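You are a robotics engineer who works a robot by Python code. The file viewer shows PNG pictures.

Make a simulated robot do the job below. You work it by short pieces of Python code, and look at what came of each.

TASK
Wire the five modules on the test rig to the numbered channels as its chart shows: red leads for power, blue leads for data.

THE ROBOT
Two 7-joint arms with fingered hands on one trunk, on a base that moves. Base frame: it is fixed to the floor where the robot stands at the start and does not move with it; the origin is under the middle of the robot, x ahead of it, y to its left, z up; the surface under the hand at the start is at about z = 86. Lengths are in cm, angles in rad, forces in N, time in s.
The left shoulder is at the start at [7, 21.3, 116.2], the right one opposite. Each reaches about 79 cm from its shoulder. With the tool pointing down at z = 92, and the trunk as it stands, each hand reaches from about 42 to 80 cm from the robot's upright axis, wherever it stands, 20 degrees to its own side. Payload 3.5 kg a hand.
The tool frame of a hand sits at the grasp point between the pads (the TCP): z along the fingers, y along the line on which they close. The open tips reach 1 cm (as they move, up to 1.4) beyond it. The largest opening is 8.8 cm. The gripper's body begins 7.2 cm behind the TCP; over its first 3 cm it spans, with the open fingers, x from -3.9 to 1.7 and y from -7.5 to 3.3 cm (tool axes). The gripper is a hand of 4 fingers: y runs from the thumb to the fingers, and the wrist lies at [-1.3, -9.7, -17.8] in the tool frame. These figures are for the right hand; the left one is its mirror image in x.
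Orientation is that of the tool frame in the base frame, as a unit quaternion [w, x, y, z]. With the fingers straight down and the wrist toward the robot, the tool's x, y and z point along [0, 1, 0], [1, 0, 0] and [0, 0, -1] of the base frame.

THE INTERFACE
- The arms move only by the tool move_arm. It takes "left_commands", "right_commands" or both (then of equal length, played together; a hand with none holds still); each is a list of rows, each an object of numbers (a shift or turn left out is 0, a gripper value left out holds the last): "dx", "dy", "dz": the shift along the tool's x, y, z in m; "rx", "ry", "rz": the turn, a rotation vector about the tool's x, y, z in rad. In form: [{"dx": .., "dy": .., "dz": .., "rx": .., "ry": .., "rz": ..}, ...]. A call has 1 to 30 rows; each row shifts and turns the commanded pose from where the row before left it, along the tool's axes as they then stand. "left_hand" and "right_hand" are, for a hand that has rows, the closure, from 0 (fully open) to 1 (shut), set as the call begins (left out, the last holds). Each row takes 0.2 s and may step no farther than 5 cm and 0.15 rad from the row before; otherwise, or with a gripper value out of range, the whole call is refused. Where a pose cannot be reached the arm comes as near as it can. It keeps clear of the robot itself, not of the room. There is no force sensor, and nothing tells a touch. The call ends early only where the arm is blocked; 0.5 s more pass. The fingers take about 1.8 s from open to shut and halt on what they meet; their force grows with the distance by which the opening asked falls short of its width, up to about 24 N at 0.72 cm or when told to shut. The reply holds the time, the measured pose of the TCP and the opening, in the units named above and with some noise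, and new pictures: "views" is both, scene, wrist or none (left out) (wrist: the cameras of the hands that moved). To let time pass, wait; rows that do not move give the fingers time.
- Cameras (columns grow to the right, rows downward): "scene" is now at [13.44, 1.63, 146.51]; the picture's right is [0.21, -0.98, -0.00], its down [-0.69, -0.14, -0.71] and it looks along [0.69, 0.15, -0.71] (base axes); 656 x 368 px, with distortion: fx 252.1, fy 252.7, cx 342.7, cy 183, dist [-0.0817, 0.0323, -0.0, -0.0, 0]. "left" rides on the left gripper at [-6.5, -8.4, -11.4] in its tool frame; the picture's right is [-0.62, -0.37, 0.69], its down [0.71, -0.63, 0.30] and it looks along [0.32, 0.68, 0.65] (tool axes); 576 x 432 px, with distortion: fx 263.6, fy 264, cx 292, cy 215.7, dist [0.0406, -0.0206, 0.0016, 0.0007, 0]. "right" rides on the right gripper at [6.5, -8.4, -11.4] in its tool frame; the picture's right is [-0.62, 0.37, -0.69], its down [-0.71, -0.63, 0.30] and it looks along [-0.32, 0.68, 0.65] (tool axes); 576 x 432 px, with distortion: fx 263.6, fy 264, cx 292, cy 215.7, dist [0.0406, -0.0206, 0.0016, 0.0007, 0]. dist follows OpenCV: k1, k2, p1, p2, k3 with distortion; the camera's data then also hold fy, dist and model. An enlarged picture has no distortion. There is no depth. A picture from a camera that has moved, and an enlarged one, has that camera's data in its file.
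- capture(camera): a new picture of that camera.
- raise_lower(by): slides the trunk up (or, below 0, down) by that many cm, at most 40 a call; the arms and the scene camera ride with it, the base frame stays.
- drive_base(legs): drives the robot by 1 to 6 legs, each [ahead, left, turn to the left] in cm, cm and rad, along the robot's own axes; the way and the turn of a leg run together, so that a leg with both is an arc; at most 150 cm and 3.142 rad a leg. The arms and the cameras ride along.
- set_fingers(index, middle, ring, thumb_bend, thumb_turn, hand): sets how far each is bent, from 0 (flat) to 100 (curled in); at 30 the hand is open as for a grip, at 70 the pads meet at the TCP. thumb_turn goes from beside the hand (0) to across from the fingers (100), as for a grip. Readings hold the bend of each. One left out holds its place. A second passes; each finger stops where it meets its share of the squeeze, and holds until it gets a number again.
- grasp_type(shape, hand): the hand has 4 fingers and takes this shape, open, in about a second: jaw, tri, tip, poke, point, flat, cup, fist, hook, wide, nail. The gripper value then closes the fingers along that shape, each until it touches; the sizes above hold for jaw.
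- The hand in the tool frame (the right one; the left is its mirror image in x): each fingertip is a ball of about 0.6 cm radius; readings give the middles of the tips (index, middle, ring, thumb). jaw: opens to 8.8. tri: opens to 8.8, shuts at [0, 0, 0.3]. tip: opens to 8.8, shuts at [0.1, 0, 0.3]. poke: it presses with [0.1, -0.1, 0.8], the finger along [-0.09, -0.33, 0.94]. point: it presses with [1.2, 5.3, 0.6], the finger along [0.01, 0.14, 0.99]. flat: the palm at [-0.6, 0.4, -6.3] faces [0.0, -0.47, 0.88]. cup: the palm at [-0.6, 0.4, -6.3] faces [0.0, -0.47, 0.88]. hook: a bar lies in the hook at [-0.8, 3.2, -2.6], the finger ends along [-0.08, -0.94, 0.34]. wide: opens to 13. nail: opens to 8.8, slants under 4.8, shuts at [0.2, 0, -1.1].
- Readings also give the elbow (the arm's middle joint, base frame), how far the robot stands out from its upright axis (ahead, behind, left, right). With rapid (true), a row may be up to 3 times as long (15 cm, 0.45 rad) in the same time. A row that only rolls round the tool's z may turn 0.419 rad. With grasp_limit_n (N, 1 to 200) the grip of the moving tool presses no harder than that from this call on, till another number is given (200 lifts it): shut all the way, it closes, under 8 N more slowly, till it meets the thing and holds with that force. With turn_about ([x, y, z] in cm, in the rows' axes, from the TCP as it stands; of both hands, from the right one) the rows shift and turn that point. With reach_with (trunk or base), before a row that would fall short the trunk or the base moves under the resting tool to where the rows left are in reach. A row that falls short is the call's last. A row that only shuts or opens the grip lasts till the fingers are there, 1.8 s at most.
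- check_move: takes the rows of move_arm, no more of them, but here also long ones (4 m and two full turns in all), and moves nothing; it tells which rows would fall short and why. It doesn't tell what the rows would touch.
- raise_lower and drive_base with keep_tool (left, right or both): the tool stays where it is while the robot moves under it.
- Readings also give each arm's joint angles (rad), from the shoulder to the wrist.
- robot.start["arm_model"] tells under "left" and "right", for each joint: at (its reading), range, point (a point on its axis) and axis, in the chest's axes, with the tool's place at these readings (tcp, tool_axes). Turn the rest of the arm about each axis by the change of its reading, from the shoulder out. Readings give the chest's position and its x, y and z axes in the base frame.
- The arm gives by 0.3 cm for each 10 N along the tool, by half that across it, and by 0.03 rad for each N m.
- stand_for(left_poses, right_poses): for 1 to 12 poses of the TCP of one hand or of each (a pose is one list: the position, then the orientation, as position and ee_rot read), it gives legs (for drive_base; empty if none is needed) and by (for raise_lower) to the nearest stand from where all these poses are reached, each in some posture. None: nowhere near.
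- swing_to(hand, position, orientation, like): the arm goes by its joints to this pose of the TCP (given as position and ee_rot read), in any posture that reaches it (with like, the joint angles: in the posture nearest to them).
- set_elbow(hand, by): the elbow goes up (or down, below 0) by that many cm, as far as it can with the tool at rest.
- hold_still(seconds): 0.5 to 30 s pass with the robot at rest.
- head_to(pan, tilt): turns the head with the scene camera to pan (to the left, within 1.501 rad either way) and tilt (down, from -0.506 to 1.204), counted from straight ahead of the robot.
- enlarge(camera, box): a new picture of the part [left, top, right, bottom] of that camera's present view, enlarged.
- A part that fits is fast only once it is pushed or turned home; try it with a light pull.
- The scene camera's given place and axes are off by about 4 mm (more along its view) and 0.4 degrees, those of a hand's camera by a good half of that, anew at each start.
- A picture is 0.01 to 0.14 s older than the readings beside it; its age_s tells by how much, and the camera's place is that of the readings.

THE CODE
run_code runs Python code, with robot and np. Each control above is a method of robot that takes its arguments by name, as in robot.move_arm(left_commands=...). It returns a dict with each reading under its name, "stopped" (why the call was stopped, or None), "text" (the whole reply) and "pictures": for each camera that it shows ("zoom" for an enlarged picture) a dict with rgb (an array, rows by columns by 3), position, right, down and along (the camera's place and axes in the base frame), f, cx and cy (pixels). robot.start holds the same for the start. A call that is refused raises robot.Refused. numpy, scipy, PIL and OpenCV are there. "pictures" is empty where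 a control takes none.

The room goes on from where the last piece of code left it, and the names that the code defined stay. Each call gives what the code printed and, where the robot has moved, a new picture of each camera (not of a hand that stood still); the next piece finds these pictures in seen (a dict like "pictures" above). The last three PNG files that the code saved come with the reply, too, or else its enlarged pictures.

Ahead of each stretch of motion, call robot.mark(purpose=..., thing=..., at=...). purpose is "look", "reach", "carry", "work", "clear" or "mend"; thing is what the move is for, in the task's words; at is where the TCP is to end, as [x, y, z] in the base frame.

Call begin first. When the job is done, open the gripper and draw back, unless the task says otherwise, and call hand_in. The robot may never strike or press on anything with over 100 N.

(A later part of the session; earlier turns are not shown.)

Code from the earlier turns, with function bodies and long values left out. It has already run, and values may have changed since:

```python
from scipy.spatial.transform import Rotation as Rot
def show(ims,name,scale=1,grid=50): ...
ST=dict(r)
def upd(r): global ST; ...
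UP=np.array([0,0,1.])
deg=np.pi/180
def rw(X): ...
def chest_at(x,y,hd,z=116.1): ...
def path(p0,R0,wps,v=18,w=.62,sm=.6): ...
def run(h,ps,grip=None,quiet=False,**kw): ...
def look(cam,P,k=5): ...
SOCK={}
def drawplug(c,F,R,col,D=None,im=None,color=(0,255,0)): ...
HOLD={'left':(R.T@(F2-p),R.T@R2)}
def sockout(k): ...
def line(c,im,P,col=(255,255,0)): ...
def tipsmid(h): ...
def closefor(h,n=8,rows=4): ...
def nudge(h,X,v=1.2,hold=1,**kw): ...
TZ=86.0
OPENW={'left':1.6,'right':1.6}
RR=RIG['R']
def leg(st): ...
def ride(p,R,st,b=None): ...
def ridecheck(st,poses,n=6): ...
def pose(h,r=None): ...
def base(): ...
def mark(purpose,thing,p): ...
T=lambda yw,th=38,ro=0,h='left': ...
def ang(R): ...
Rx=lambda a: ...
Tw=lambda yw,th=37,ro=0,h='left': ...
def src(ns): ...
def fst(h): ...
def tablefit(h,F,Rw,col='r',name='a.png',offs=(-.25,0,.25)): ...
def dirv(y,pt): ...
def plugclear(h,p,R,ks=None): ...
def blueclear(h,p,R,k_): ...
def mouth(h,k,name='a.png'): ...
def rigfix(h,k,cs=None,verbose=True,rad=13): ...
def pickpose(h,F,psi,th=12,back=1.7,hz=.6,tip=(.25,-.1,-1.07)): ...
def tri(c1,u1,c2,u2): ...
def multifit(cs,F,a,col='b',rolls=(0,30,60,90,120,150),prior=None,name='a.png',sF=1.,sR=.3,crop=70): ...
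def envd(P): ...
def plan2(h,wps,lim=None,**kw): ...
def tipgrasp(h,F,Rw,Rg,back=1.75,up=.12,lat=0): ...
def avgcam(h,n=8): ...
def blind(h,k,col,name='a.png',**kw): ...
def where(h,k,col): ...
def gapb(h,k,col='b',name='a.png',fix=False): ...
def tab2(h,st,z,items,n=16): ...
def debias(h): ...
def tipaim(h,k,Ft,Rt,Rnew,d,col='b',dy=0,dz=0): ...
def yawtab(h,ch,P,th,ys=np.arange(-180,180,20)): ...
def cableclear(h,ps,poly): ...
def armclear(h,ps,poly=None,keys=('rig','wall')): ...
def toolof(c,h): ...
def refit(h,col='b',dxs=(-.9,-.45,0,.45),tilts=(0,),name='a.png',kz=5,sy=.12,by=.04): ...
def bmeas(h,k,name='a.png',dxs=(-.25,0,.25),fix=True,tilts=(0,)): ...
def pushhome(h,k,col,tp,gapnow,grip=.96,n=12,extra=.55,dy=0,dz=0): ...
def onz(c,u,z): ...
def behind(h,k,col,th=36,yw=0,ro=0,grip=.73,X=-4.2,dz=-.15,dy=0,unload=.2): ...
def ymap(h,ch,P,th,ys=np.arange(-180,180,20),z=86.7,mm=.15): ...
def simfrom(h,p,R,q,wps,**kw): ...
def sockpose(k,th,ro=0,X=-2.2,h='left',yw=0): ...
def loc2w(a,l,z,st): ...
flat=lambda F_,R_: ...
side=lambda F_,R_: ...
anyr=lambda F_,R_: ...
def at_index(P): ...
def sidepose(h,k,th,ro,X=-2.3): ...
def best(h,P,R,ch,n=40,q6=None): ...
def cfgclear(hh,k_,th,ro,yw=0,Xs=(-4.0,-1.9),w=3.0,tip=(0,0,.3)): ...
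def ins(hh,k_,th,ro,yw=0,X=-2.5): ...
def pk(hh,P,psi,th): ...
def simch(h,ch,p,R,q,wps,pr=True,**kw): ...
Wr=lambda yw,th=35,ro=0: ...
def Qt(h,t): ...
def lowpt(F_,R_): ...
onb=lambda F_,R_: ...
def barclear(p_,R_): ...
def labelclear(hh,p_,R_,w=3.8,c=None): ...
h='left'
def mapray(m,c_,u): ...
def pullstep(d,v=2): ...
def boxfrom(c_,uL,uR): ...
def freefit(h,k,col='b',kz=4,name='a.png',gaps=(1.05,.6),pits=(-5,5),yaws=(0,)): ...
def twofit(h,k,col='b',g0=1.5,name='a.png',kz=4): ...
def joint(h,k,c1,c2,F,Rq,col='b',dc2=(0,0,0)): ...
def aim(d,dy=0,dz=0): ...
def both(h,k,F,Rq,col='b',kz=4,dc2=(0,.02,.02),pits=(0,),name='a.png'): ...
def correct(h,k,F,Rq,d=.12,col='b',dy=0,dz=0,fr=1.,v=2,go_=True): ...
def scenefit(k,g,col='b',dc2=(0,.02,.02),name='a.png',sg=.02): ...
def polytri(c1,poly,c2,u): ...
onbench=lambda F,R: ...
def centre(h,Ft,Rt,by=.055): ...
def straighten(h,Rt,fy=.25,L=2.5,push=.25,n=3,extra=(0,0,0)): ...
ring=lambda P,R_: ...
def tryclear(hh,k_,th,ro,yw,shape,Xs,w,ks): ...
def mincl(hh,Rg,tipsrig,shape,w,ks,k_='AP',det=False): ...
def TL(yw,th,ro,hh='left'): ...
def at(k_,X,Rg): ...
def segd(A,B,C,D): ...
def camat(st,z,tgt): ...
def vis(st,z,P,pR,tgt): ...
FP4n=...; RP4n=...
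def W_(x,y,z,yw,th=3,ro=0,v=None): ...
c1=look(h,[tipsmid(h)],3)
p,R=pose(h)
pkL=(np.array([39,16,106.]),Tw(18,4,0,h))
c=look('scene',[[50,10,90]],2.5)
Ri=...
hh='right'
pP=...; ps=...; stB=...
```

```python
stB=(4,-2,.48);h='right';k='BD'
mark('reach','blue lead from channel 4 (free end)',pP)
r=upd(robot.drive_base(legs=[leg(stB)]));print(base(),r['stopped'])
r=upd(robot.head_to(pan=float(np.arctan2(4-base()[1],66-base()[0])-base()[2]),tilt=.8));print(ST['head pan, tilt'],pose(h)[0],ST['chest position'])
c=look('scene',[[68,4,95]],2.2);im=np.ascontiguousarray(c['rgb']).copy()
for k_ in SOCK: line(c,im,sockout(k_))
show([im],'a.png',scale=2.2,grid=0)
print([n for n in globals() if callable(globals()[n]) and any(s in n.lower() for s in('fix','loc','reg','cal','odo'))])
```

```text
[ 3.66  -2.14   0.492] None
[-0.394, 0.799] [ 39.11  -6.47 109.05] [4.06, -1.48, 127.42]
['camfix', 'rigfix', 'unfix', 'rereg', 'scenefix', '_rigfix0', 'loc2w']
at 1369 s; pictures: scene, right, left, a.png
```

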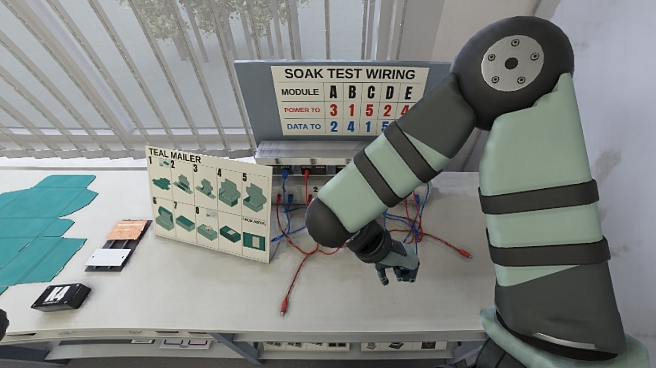

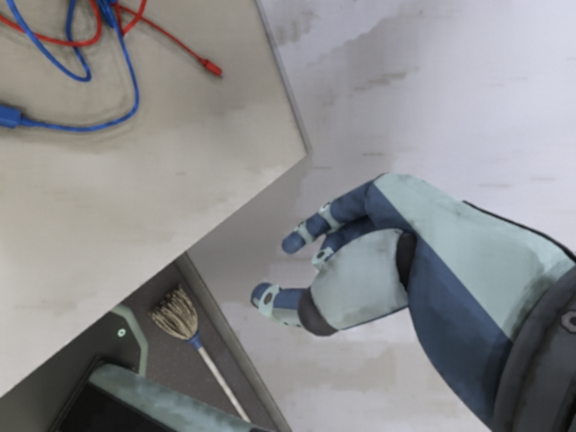

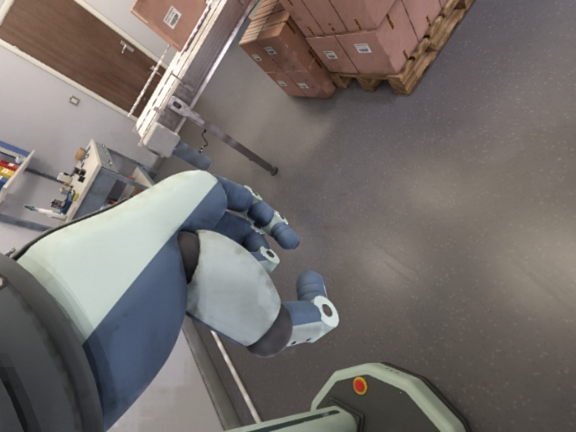

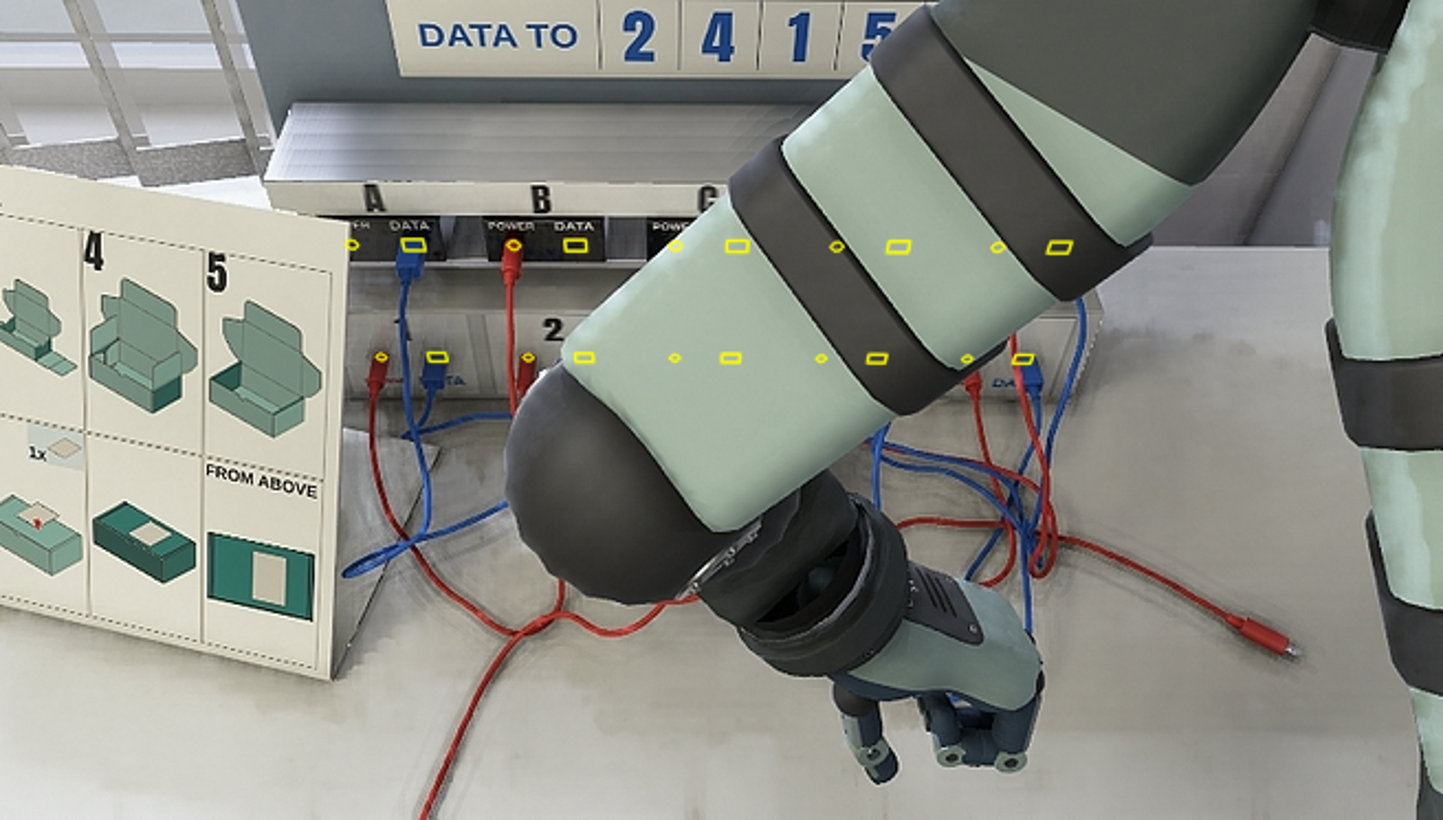

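```python
OPENW[h]=2.0;Rg=Tw(63,34,0,h);pg=tipgrasp(h,FP4n,RP4n,Rg,back=1.95,up=0)
print(pg,ST[h+'_shape'])
ps=plan2(h,[(np.array([47,-8,102.]),Tw(35,26,0,h)),(pg+[-1,-1,7],Tw(60,33,0,h)),(pg+[0,0,2.8],Rg,9)],v=15)
mark('reach','blue lead from channel 4 (free end)',pg)
if plan2.ok:
    run(h,ps,grip=.77,grasp_limit_n=10);fst(h);FP4b,RP4b=tablefit(h,FP4n,RP4n,'b')
```

```text
[54.245 -5.591 87.07 ] tip
sim rows 16 err 6.32 margin 0.01 q [1.8  0.12 0.06 2.19 0.58 1.17 1.47] elbow [ 47.  -6. 131.] {'rig': (20.2, 41, 15), 'board': (25.4, 36, 0), 'table': (3.6, 46, 15), 'wall': (39.3, 54, 0), 'box': (4.9, 40, 15)} 
check: right hand would fall short: row 6, 7, 8, 9, 10, 11, 12 (row 6: joint 4 at its end (1 is at the shoulder); short by 1.6 cm and 0.122 rad; another posture of the arm reach
at 1369 s; pictures: scene
```

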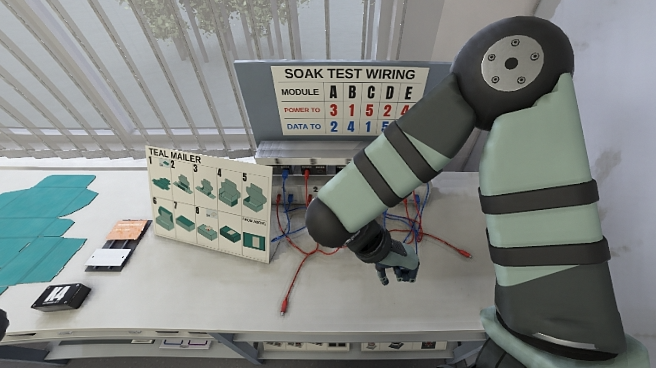

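```python
for w1,w2 in (((52,-8,103,18,18),(54,-7,94.5,42,27)),((53,-9,102,15,15),(54.5,-7,93,40,26))):
    ps=plan2(h,[(np.array(w1[:3],float),Tw(w1[3],w1[4],0,h)),(np.array(w2[:3],float),Tw(w2[3],w2[4],0,h)),(pg+[0,0,2.8],Rg,9)],v=15)
    if plan2.ok: break
if plan2.ok:
    run(h,ps,grip=.77,grasp_limit_n=10);fst(h);FP4b,RP4b=tablefit(h,FP4n,RP4n,'b')
```

```text
sim rows 15 err 0.00 margin 0.20 q [1.8  0.11 0.05 2.19 0.59 1.17 1.49] elbow [ 47.  -6. 131.] {'rig': (20.2, 41, 13), 'board': (24.4, 36, 5), 'table': (3.6, 46, 14), 'wall': (39.3, 54, 0), 'box': (4.9, 43, 11)} 
check: every row is in reach 
t 1372.7 right [54.23 -5.68 89.83] err [-0.02 -0.09 -0.04] [-0.1 -0.5  0.1] open 1.99 q [1.79 0.11 0.08 2.2  0.68 1.17 1.55] chest z 127.4
 open 1.99 tips [[0.08, 1.46, 0.26], [-0.03, -1.73, 0.29]] dist 3.19 bend [61.0, 93.0, 95.0, 61.0, 100.0] t 1372.7
 fit 92 [55.31 -3.87 86.79] yaw 56.7 pitch -0.4 roll 93.5
 tips vs plug [[-1.9, -1.34, 2.86], [-2.0, 1.85, 2.77]] mid [-1.95  0.26  2.82]
at 1373 s; pictures: scene, right, a.png
```

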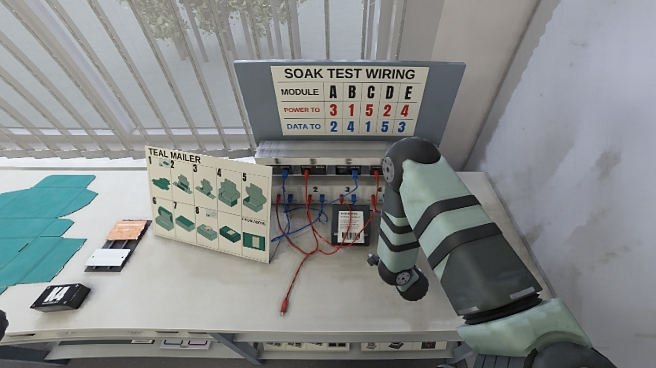

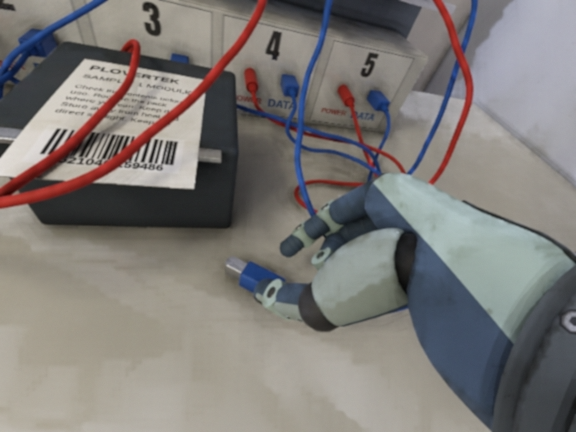

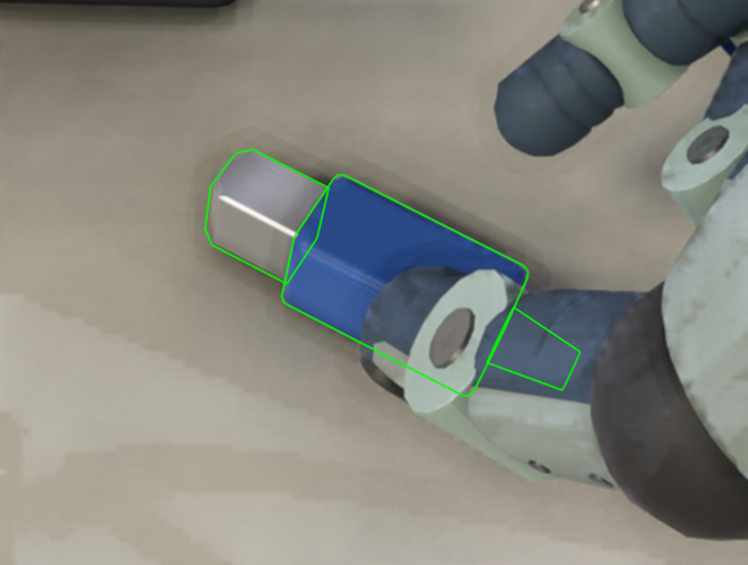

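```python
p,R=pose(h);a_=RP4b[:,0].copy();a_[2]=0;a_/=np.linalg.norm(a_);y_=np.cross(UP,a_)
pg=p+y_*(-.26)+UP*(-2.82-.06)+a_*(-.03)
run(h,path(p,R,[(pg,R)],v=4,sm=.4)+[(pg,R)]);FP4b,RP4b=tablefit(h,FP4b,RP4b,'b',offs=(0,))
zz=(np.array(ST[h+'_fingertips'])[[0,3]]@pose(h)[1].T+pose(h)[0])[:,2]-TZ;print(zz)
```

```text
t 1374.2 right [54.33 -5.65 86.93] err [-0.12  0.18 -0.02] [-0.   0.3 -0.1] open 2.01 q [1.7  0.1  0.07 2.1  0.63 1.18 1.52] chest z 127.41
 fit 125 [55.22 -3.75 86.78] yaw 57.2 pitch -0.3 roll 93.1
 tips vs plug [[-1.89, -1.53, -0.03], [-1.79, 1.47, -0.04]] mid [-1.84 -0.03 -0.04]
[0.76  0.746]
at 1374 s; pictures: scene, right, a.png
```

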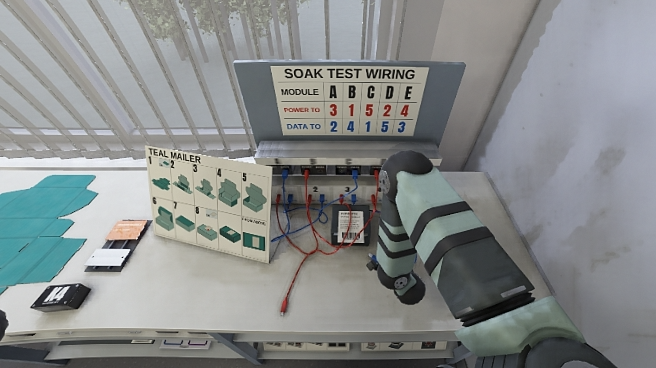

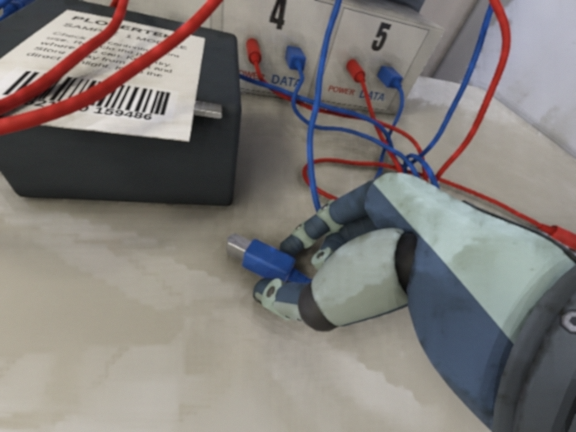

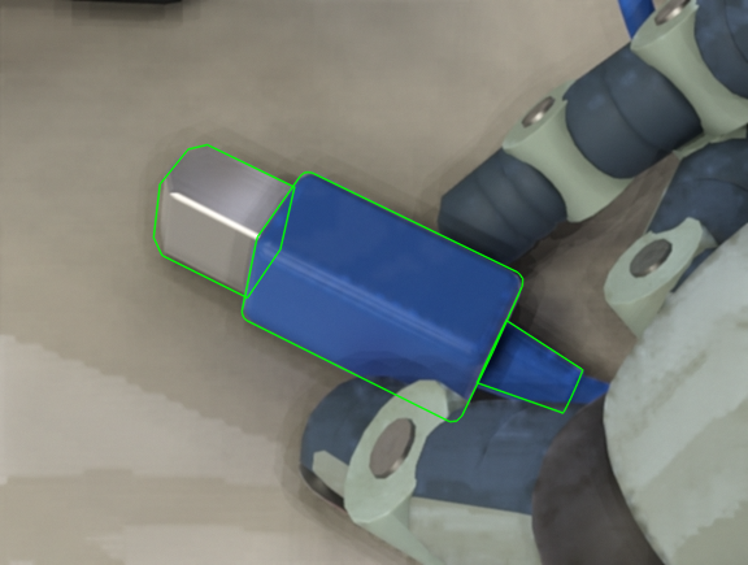

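```python
closefor(h,10,5);fst(h);p,R=pose(h)
Rtar=T(0,34,90,h);Q=R.T@RP4b
if (Rtar@Q)[2,2]<0: Q=Q@Rx(np.pi)
HOLD[h]=(R.T@(FP4b-p),Q);refit(h,'b',dxs=(-.25,0,.25));debias(h);print(ang(Rtar@HOLD[h][1]))
```

```text
t 1376.1 open 0.46 [ 0.16  0.82  0.43  0.12 -1.07  0.37]
 open 0.46 tips [[0.16, 0.82, 0.43], [0.12, -1.07, 0.37]] dist 1.89 bend [66.0, 99.0, 100.0, 68.0, 100.0] t 1376.1
 refit [134, 132, 132] [ 1.73 -0.04  1.56] tilt 33.5 yaw -0.2 yaw 57.4 pitch 0.2 roll -85.8 [[-1.94, -0.14, -0.84], [-2.0, -0.03, 1.04]]
yaw -0.5 pitch 0.2 roll 1.7
at 1376 s; pictures: scene, right, a.png
```

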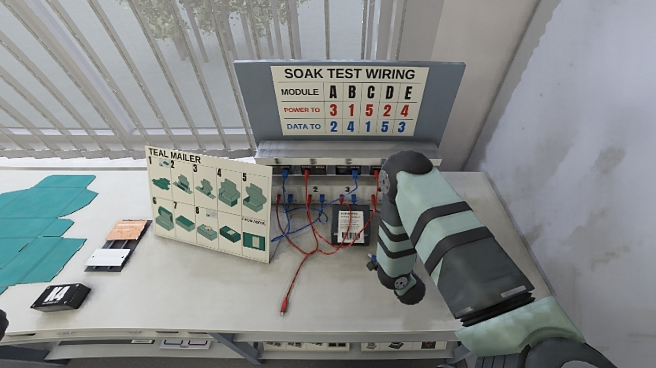

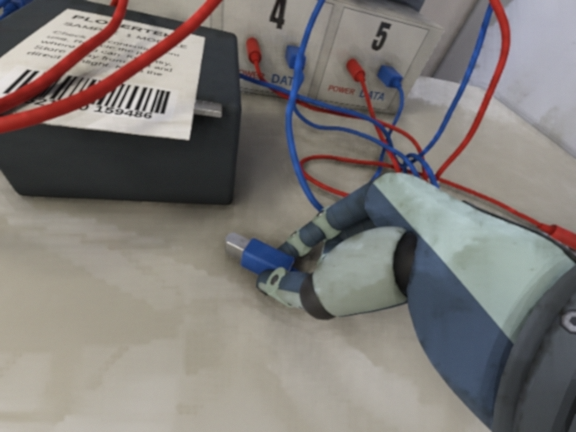

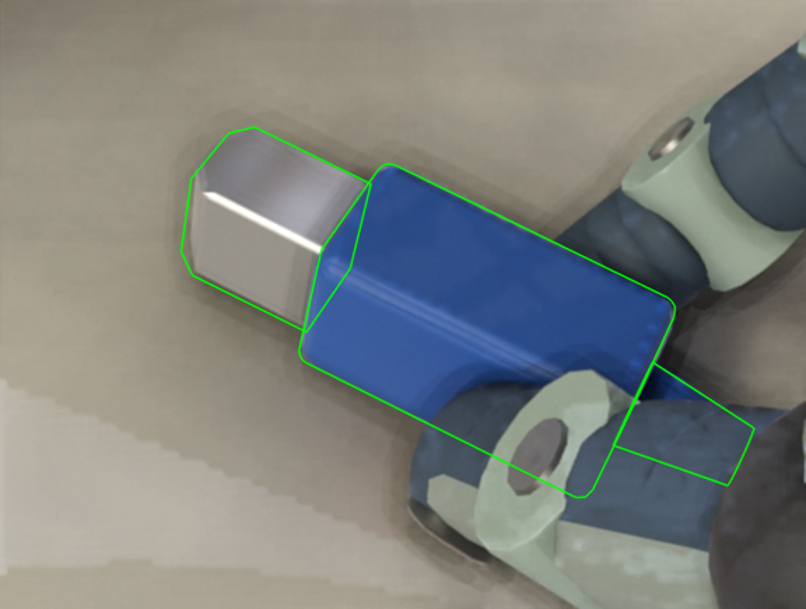

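```python
p,R=pose(h);OPENW[h]=1.3
def WR(x,y,z,yw,th,ro,v=None): return (np.array([x,y,z],float),Tw(yw,th,ro,h))+(() if v is None else (v,))
wps=[(p+[0,-.5,3],R,6),WR(56,-8,96,58,32,10),WR(60.5,-6,104.5,48,32,40),WR(63,4,106,30,33,75)]
ps=plan2(h,wps,v=11,w=.5,lim=dict(table=-.6));print([plugclear(h,*a) for a in ps[-3:]])
mark('carry','blue lead from channel 4 to module B data',ins(h,'BD',34,90,0,-3.5)[0])
if plan2.ok: run(h,ps,grasp_limit_n=12);fst(h)
refit(h,'b',dxs=(-.25,0,.25),tilts=(0,10,-10));debias(h)
c=look('scene',[[64,-8,92]],3);show([c['rgb']],'b.png',scale=1.8,grid=0)
```

```text
sim rows 21 err 0.00 margin 0.22 q [ 2.31  0.51 -0.13  1.8  -0.48 -0.23  1.71] elbow [ 45. -20. 143.] {'rig': (11.2, 36, 20), 'board': (21.2, 43, 20), 'table': (0.8, 46, 0), 'wall': (30.8, 53, 20), 'box': (5.0, 40, 0)} 
check: every row is in reach 
[{}, {}, {}]
t 1381.0 right [ 62.96   3.84 106.11] err [-0.04 -0.16  0.11] [ 0.5 -0.1 -0.2] open 0.46 q [ 2.3   0.4  -0.25  1.81 -0.65 -0.19  1.76] chest z 127.49
 open 0.46 tips [[0.14, 0.98, 0.36], [0.0, -1.11, 0.27]] dist 2.10 bend [65.0, 100.0, 100.0, 68.0, 100.0] t 1381.0
 refit [130, 130, 129, 129] [ 1.56 -0.34  1.61] tilt 39.1 yaw -7.7 yaw 32.3 pitch 6.4 roll -15.3 [[-2.06, -0.07, -1.05], [-1.94, -0.06, 1.04]]
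at 1387 s; pictures: scene, right, a.png, b.png
```

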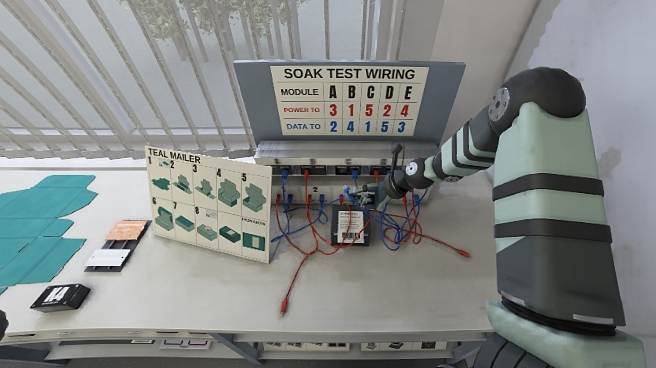

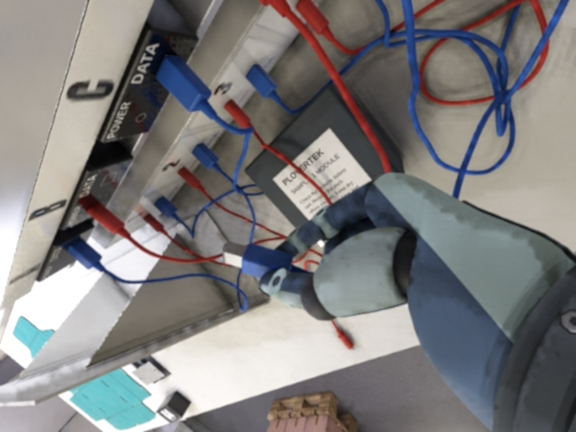

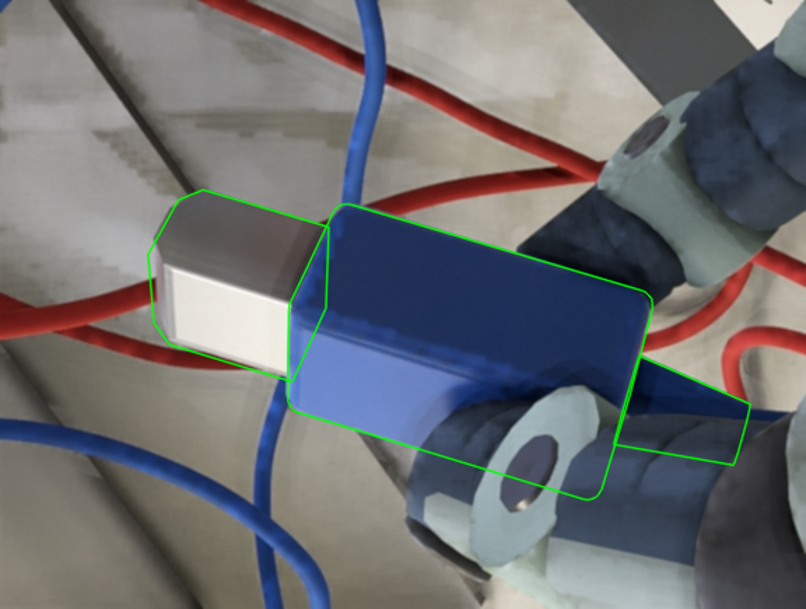

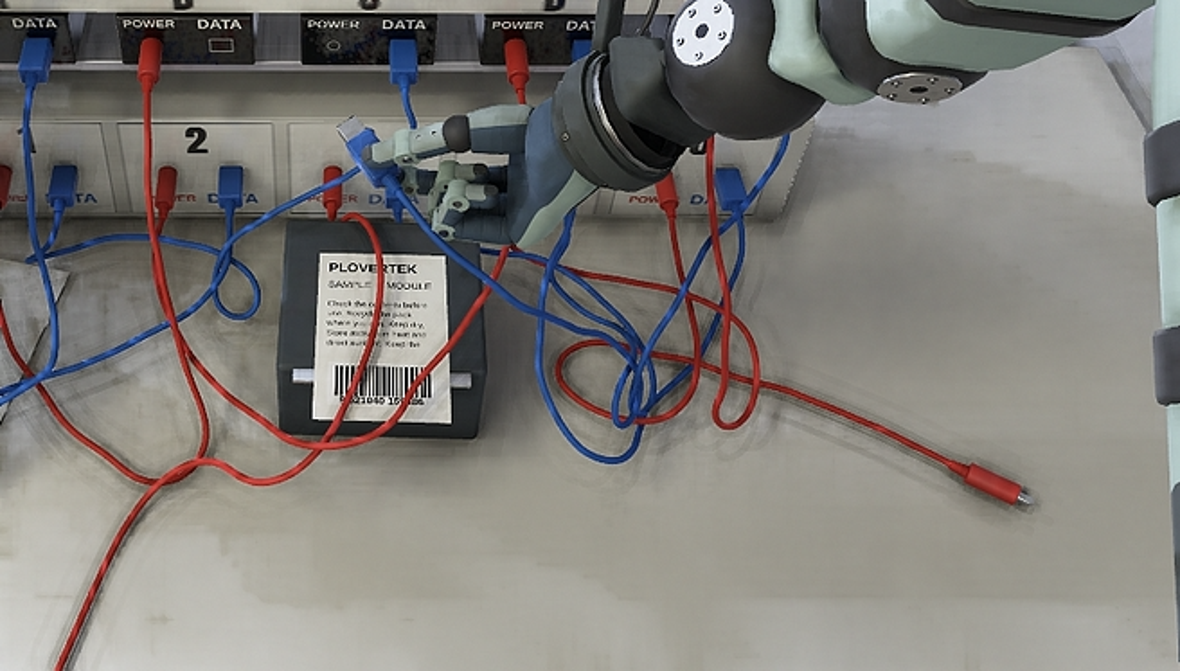

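```python
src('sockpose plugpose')
f,Q=HOLD[h];Rs=RR@Q.T;qs=rw(SOCK[k]+[-2.8,0,0])-Rs@f
ps=plan2(h,[(qs+RR@[-3.5,-2,1.8],Rot.from_rotvec(UP*8*deg).as_matrix()@Rs),(qs,Rs,5)],v=8,w=.5);print([plugclear(h,*a) for a in ps[-5:]])
if plan2.ok:
    run(h,ps+[ps[-1]]);fst(h);Ft,Rt=bmeas(h,k,tilts=(0,10,-10))
c=look('scene',[[64,-3,94]],3);show([c['rgb']],'b.png',scale=1.8,grid=0)
```

```text
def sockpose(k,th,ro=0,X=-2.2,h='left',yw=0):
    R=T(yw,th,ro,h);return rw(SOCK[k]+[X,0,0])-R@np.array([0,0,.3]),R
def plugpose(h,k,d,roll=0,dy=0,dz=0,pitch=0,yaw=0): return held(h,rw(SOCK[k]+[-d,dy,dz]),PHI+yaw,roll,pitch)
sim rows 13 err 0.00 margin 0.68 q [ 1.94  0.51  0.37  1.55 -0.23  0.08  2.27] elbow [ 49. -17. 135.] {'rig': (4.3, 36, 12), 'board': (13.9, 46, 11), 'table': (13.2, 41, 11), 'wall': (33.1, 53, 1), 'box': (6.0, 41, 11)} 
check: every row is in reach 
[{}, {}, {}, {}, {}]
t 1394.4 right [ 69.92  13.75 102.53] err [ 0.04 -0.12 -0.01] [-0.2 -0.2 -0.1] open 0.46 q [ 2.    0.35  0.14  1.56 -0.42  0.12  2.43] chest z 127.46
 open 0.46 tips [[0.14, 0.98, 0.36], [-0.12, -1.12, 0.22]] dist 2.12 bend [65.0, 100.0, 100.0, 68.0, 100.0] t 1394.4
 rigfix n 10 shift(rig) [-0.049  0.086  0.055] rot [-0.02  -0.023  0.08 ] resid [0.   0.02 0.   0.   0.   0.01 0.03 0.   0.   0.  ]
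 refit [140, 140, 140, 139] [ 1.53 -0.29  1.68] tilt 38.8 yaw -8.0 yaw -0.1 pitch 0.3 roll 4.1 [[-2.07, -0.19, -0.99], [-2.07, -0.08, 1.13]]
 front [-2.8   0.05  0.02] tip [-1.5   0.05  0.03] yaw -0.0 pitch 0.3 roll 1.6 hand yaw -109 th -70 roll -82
at 1404 s; pictures: scene, right, a.png, b.png
```

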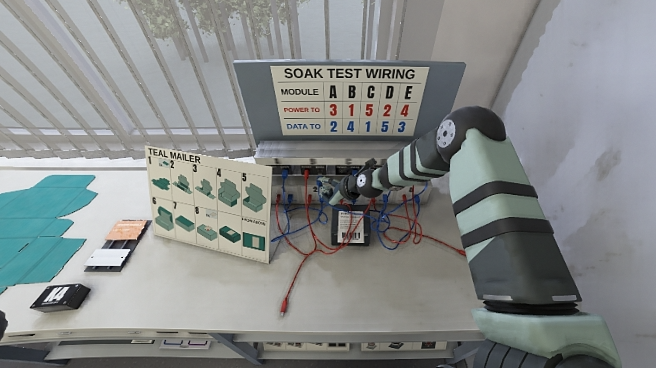

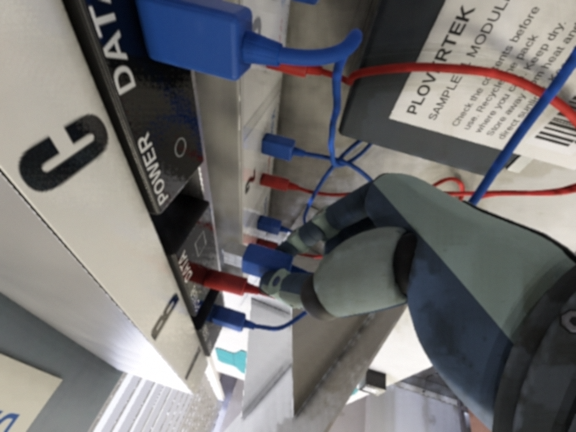

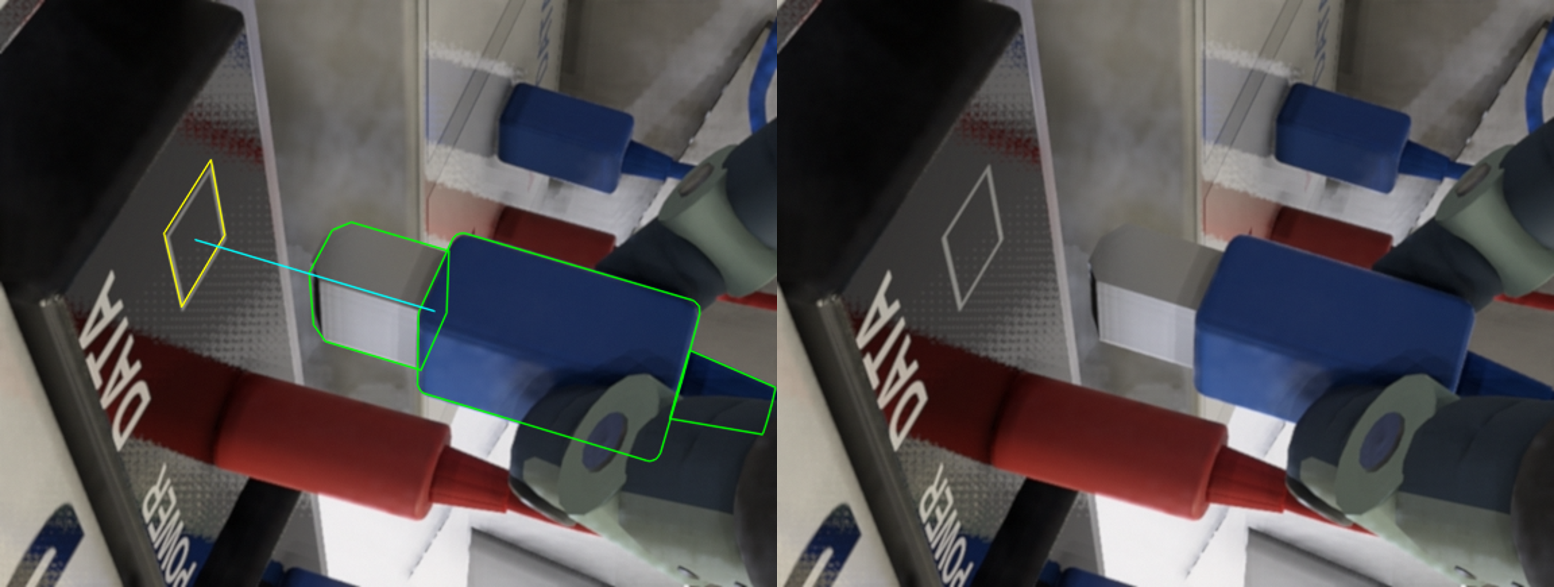

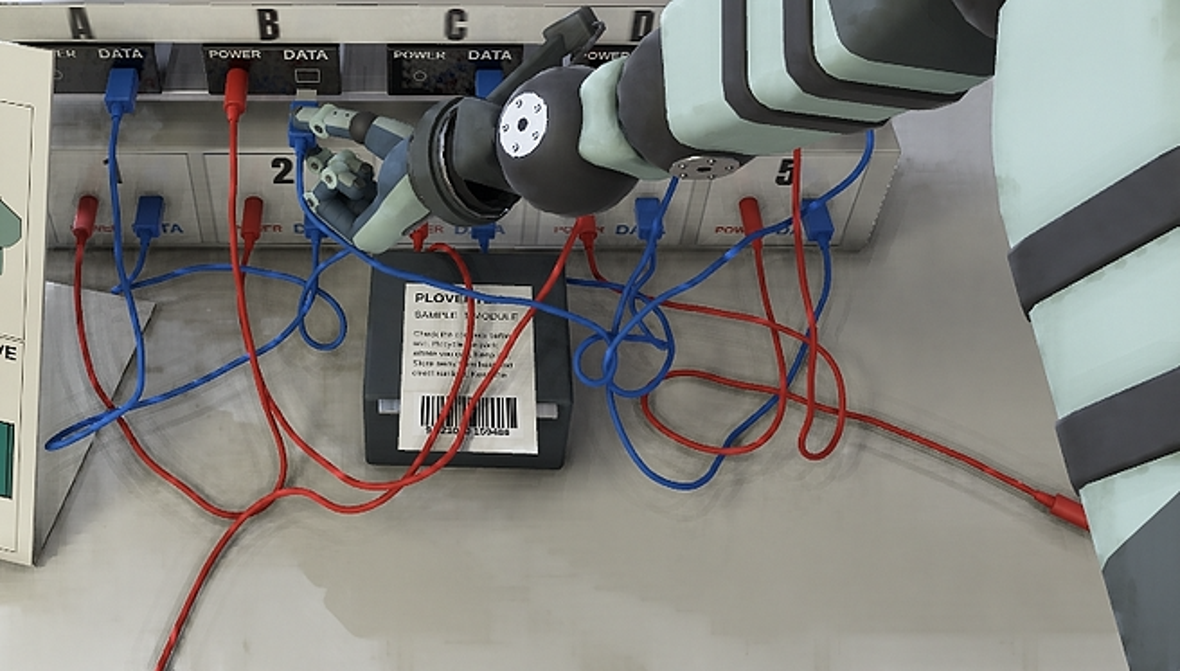

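```python
p,R=pose(h);Rn=RR@Rt.T@R;q=tipaim(h,k,Ft,Rt,Rn,.17)
mark('work','blue plug into BD (module B data)',q+RR@[1,0,0])
run(h,path(p,R,[(q,Rn)],v=2,w=.2,sm=.3)+[(q,Rn)]*2,grasp_limit_n=10);fst(h)
Ft,Rt=bmeas(h,k)
c=look('scene',[rw(SOCK[k]+[-1.2,0,0])],24);im=drawplug(c,Ft,Rt,'b');line(c,im,sockout(k));show([im[:,150:-150],c['rgb'][:,150:-150]],'b.png',scale=2.2,grid=0)
```

```text
t 1405.9 right [ 71.25  13.96 102.56] err [0.   0.13 0.03] [ 0.1  0.2 -0.2] open 0.56 q [ 1.99  0.33  0.14  1.49 -0.39  0.08  2.46] chest z 127.46
 open 0.56 tips [[0.14, 0.98, 0.36], [-0.12, -1.12, 0.22]] dist 2.12 bend [65.0, 99.0, 100.0, 67.0, 100.0] t 1405.9
 rigfix n 6 shift(rig) [-0.011  0.048  0.08 ] rot [-0.03  -0.087  0.102] resid [0.02 0.   0.   0.   0.   0.  ]
 refit [136, 134, 132] [ 1.48 -0.35  1.66] tilt 38.8 yaw -9.3 yaw -0.3 pitch 1.5 roll 1.5 [[-2.05, -0.18, -1.01], [-1.99, -0.11, 1.1]]
 front [-1.49  0.05  0.04] tip [-0.19  0.05  0.08] yaw -0.2 pitch 1.6 roll -1.0 hand yaw -97 th -58 roll -82
at 1409 s; pictures: scene, right, a.png, b.png
```

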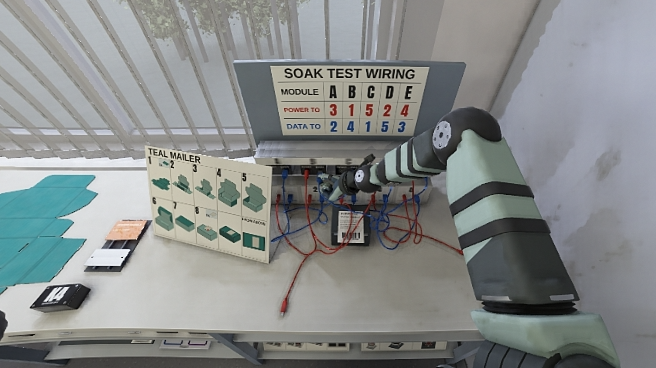

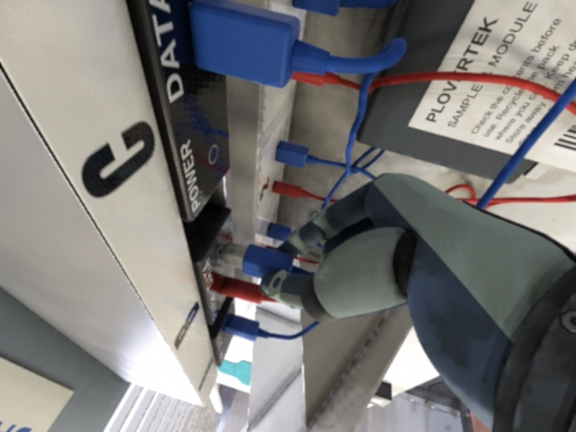

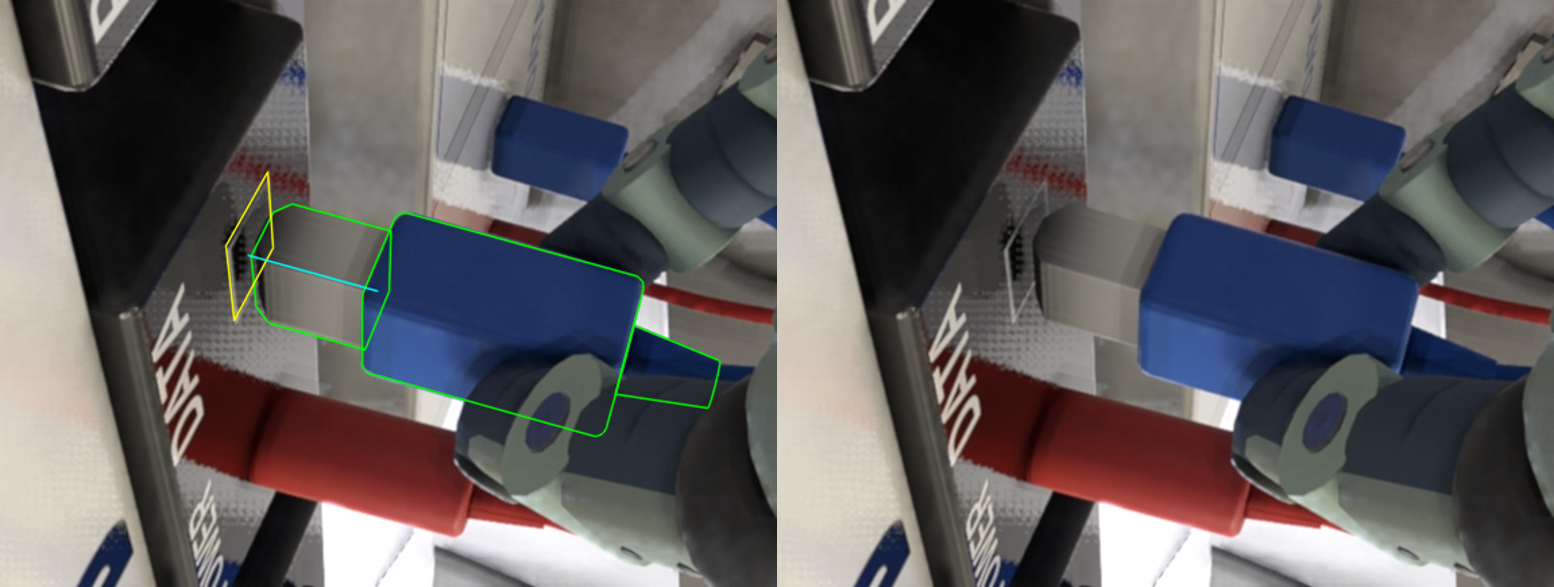

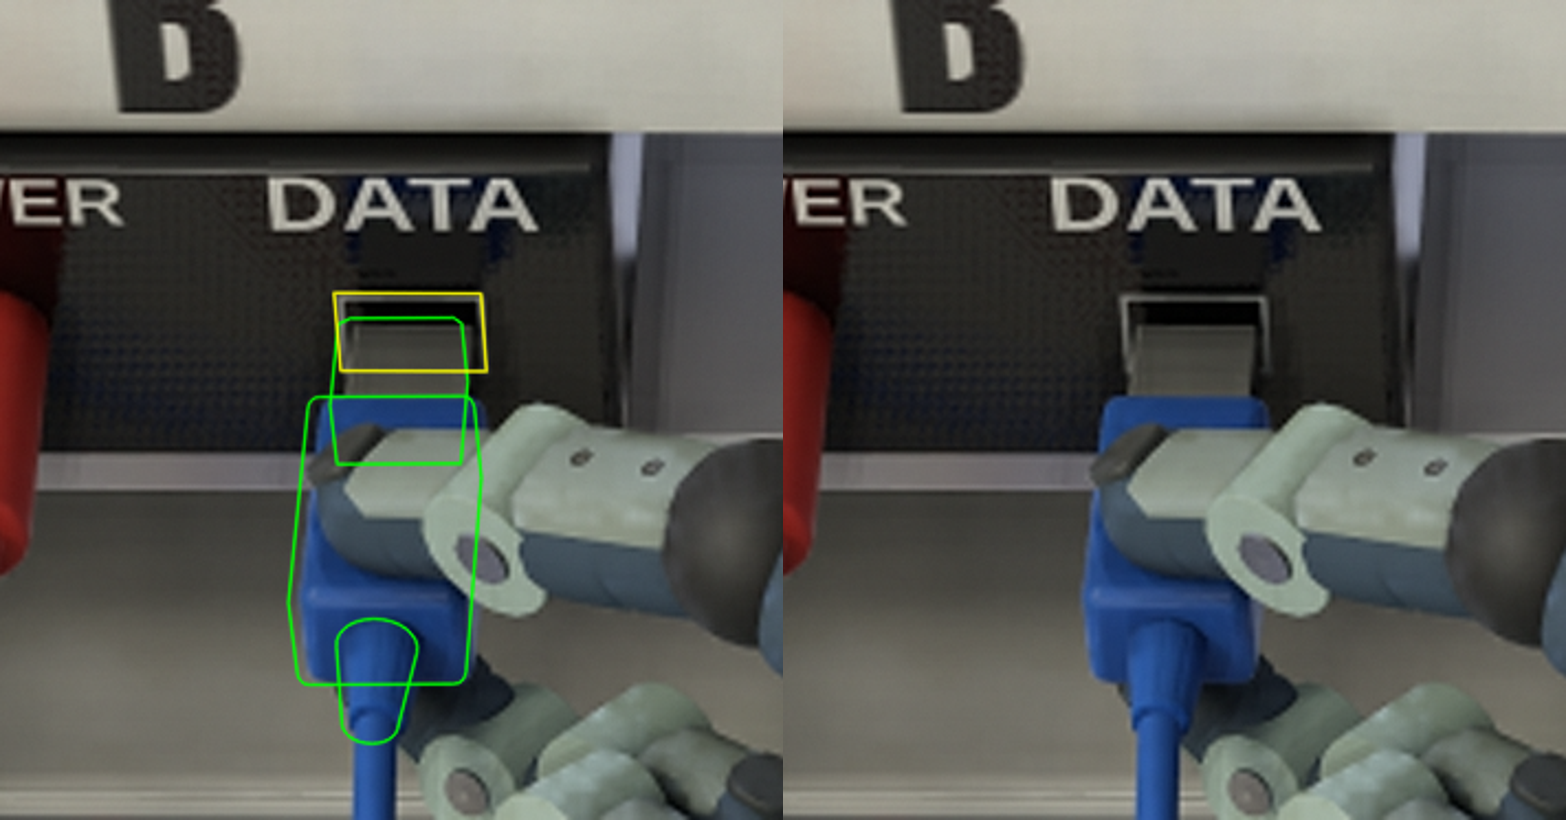

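```python
nudge(h,[.08,.01,-.1],v=.5,hold=2)
def check2(h,k,name='b.png'):
    Ft,Rt=bmeas(h,k,name='a.png');c=look('scene',[rw(SOCK[k]+[-1.2,0,0])],24);im=drawplug(c,Ft,Rt,'b');line(c,im,sockout(k));show([im[:,150:-150],c['rgb'][:,150:-150]],name,scale=2.2,grid=0);return Ft,Rt
Ft,Rt=check2(h,k)
```

```text
t 1410.2 right [ 71.34  14.   102.45] err [ 0.01  0.02 -0.01] [0. 0. 0.] open 0.56 q [ 1.99  0.33  0.14  1.48 -0.39  0.07  2.46] chest z 127.46
 rigfix n 6 shift(rig) [-0.051  0.1    0.019] rot [-0.051 -0.074  0.121] resid [0.02 0.   0.   0.   0.   0.  ]
 refit [134, 134, 134] [ 1.48 -0.36  1.64] tilt 38.8 yaw -9.3 yaw -0.4 pitch 1.5 roll 1.2 [[-2.04, -0.17, -1.02], [-1.99, -0.1, 1.1]]
 front [-1.4   0.1  -0.08] tip [-0.1   0.09 -0.04] yaw -0.3 pitch 1.6 roll -1.3 hand yaw -97 th -58 roll -82
at 1411 s; pictures: scene, a.png, b.png
```

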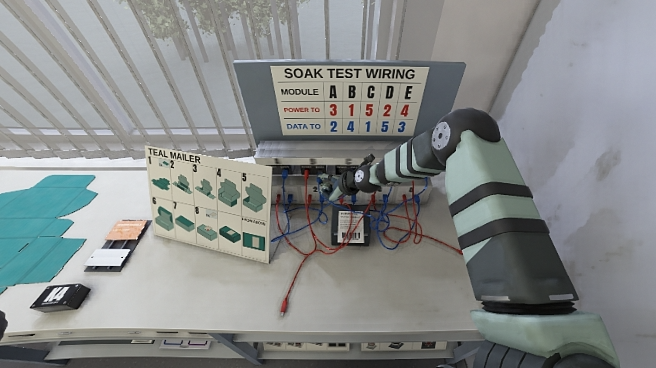

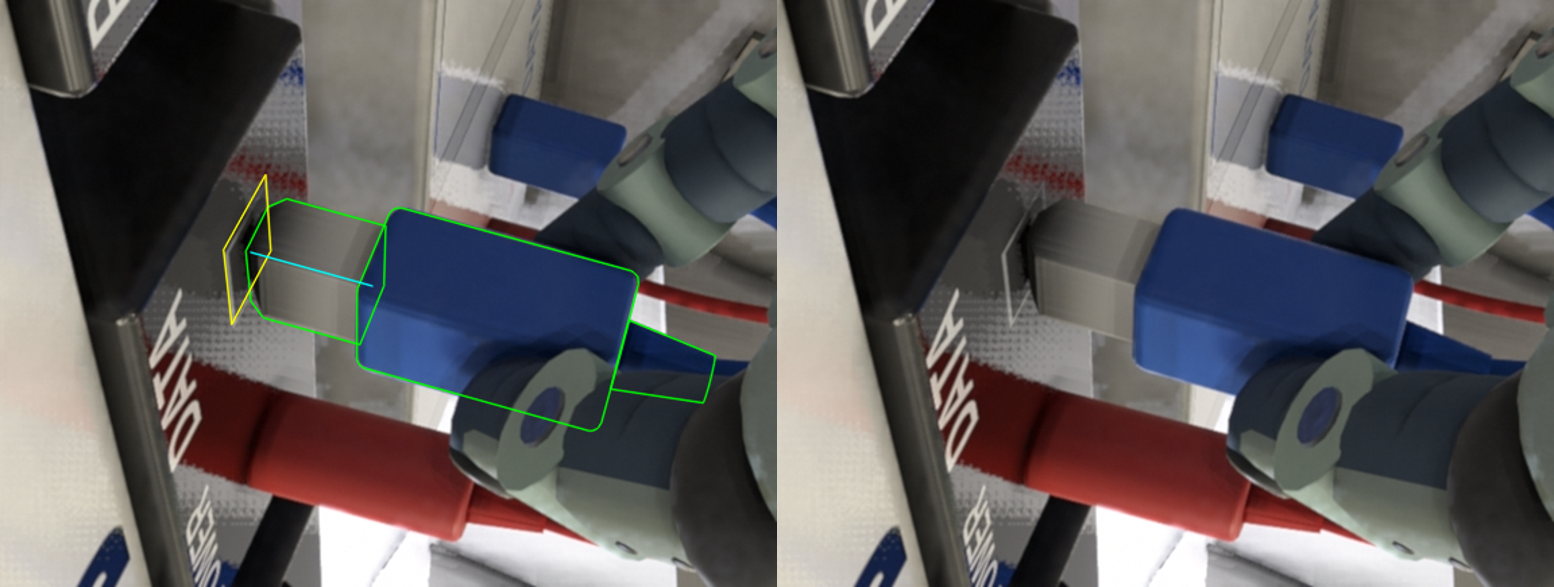

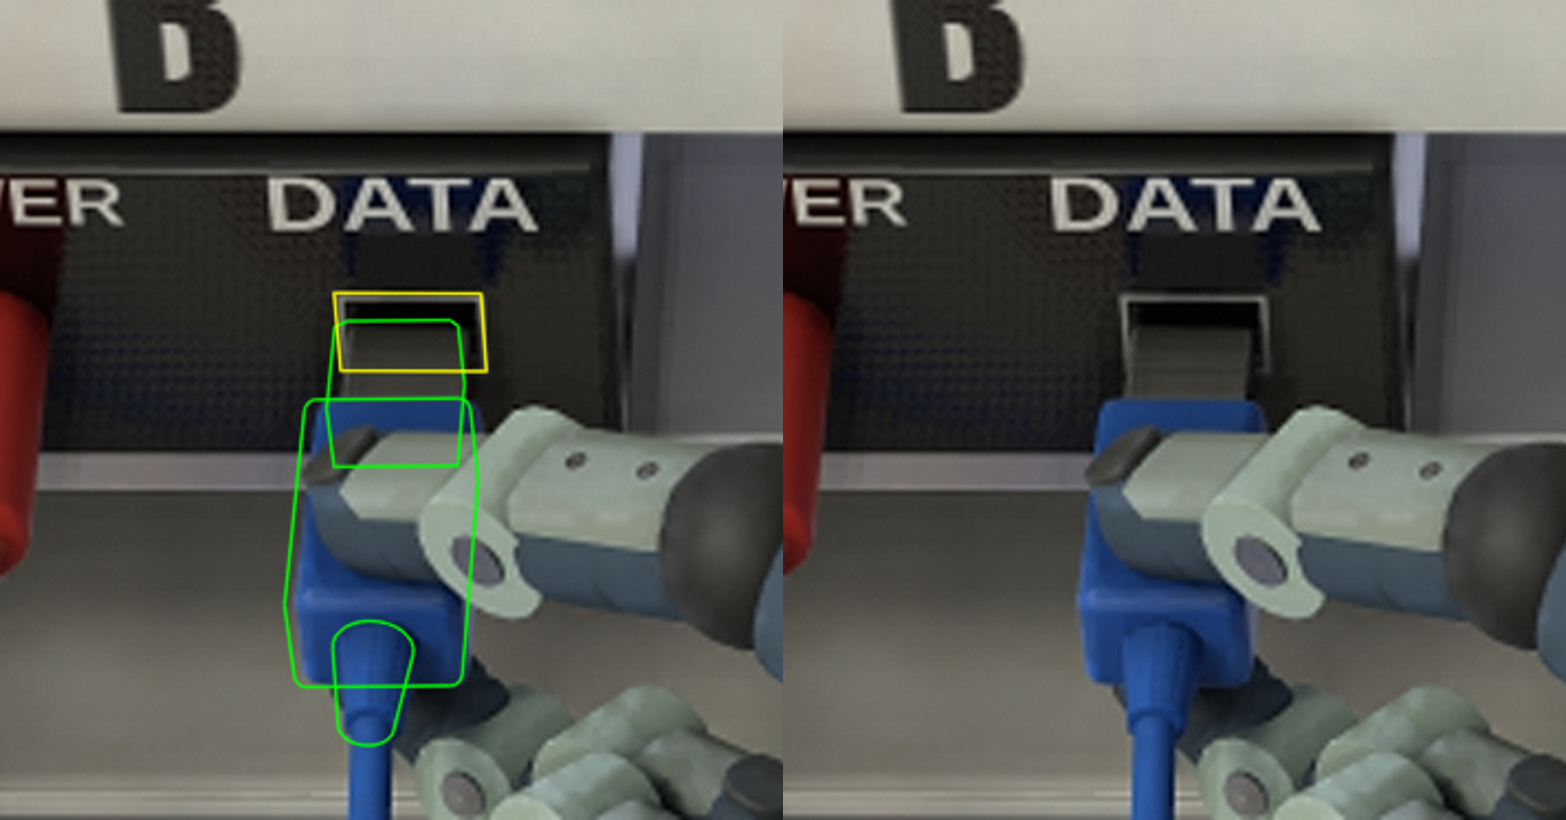

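```python
h='right';k='BD'
p,R=pose(h);mark('work','blue plug into module B data',p+RR@[.9,0,0])
nudge(h,[.5,0,0],v=1.0);fst(h)
F,Rq=scenefit(k,.9,'b',sg=.15,name='b.png')
F,Rq=both(h,k,F,Rq)
```

```text
t 1412.1 right [ 71.67  13.94 102.42] err [-0.17 -0.11 -0.03] [-0.   0.1  0.1] open 0.57 q [ 1.98  0.34  0.14  1.46 -0.39  0.06  2.46] chest z 127.46
 open 0.57 tips [[0.14, 0.98, 0.36], [-0.12, -1.12, 0.22]] dist 2.12 bend [65.0, 99.0, 100.0, 67.0, 100.0] t 1412.1
  76 [-1.02  0.02 -0.06] yaw -1.2 pitch 3.4 roll -1.0
  75 [-1.02  0.02 -0.06] yaw -1.2 pitch 3.3 roll -0.9
  73 [-1.02  0.02 -0.06] yaw -1.2 pitch 3.3 roll -1.0
  161 front [-1.24 -0.    0.19] yaw -0.7 pitch 1.8 roll -0.5 tip [ 0.06 -0.02  0.23]
  158 front [-1.24 -0.    0.19] yaw -0.7 pitch 1.7 roll -0.5 tip [ 0.06 -0.02  0.23]
  tips on plug [[-1.91, -0.05, -1.16], [-1.85, -0.05, 0.96]] camX -4.2
at 1412 s; pictures: scene, right, b.png, a.png
```

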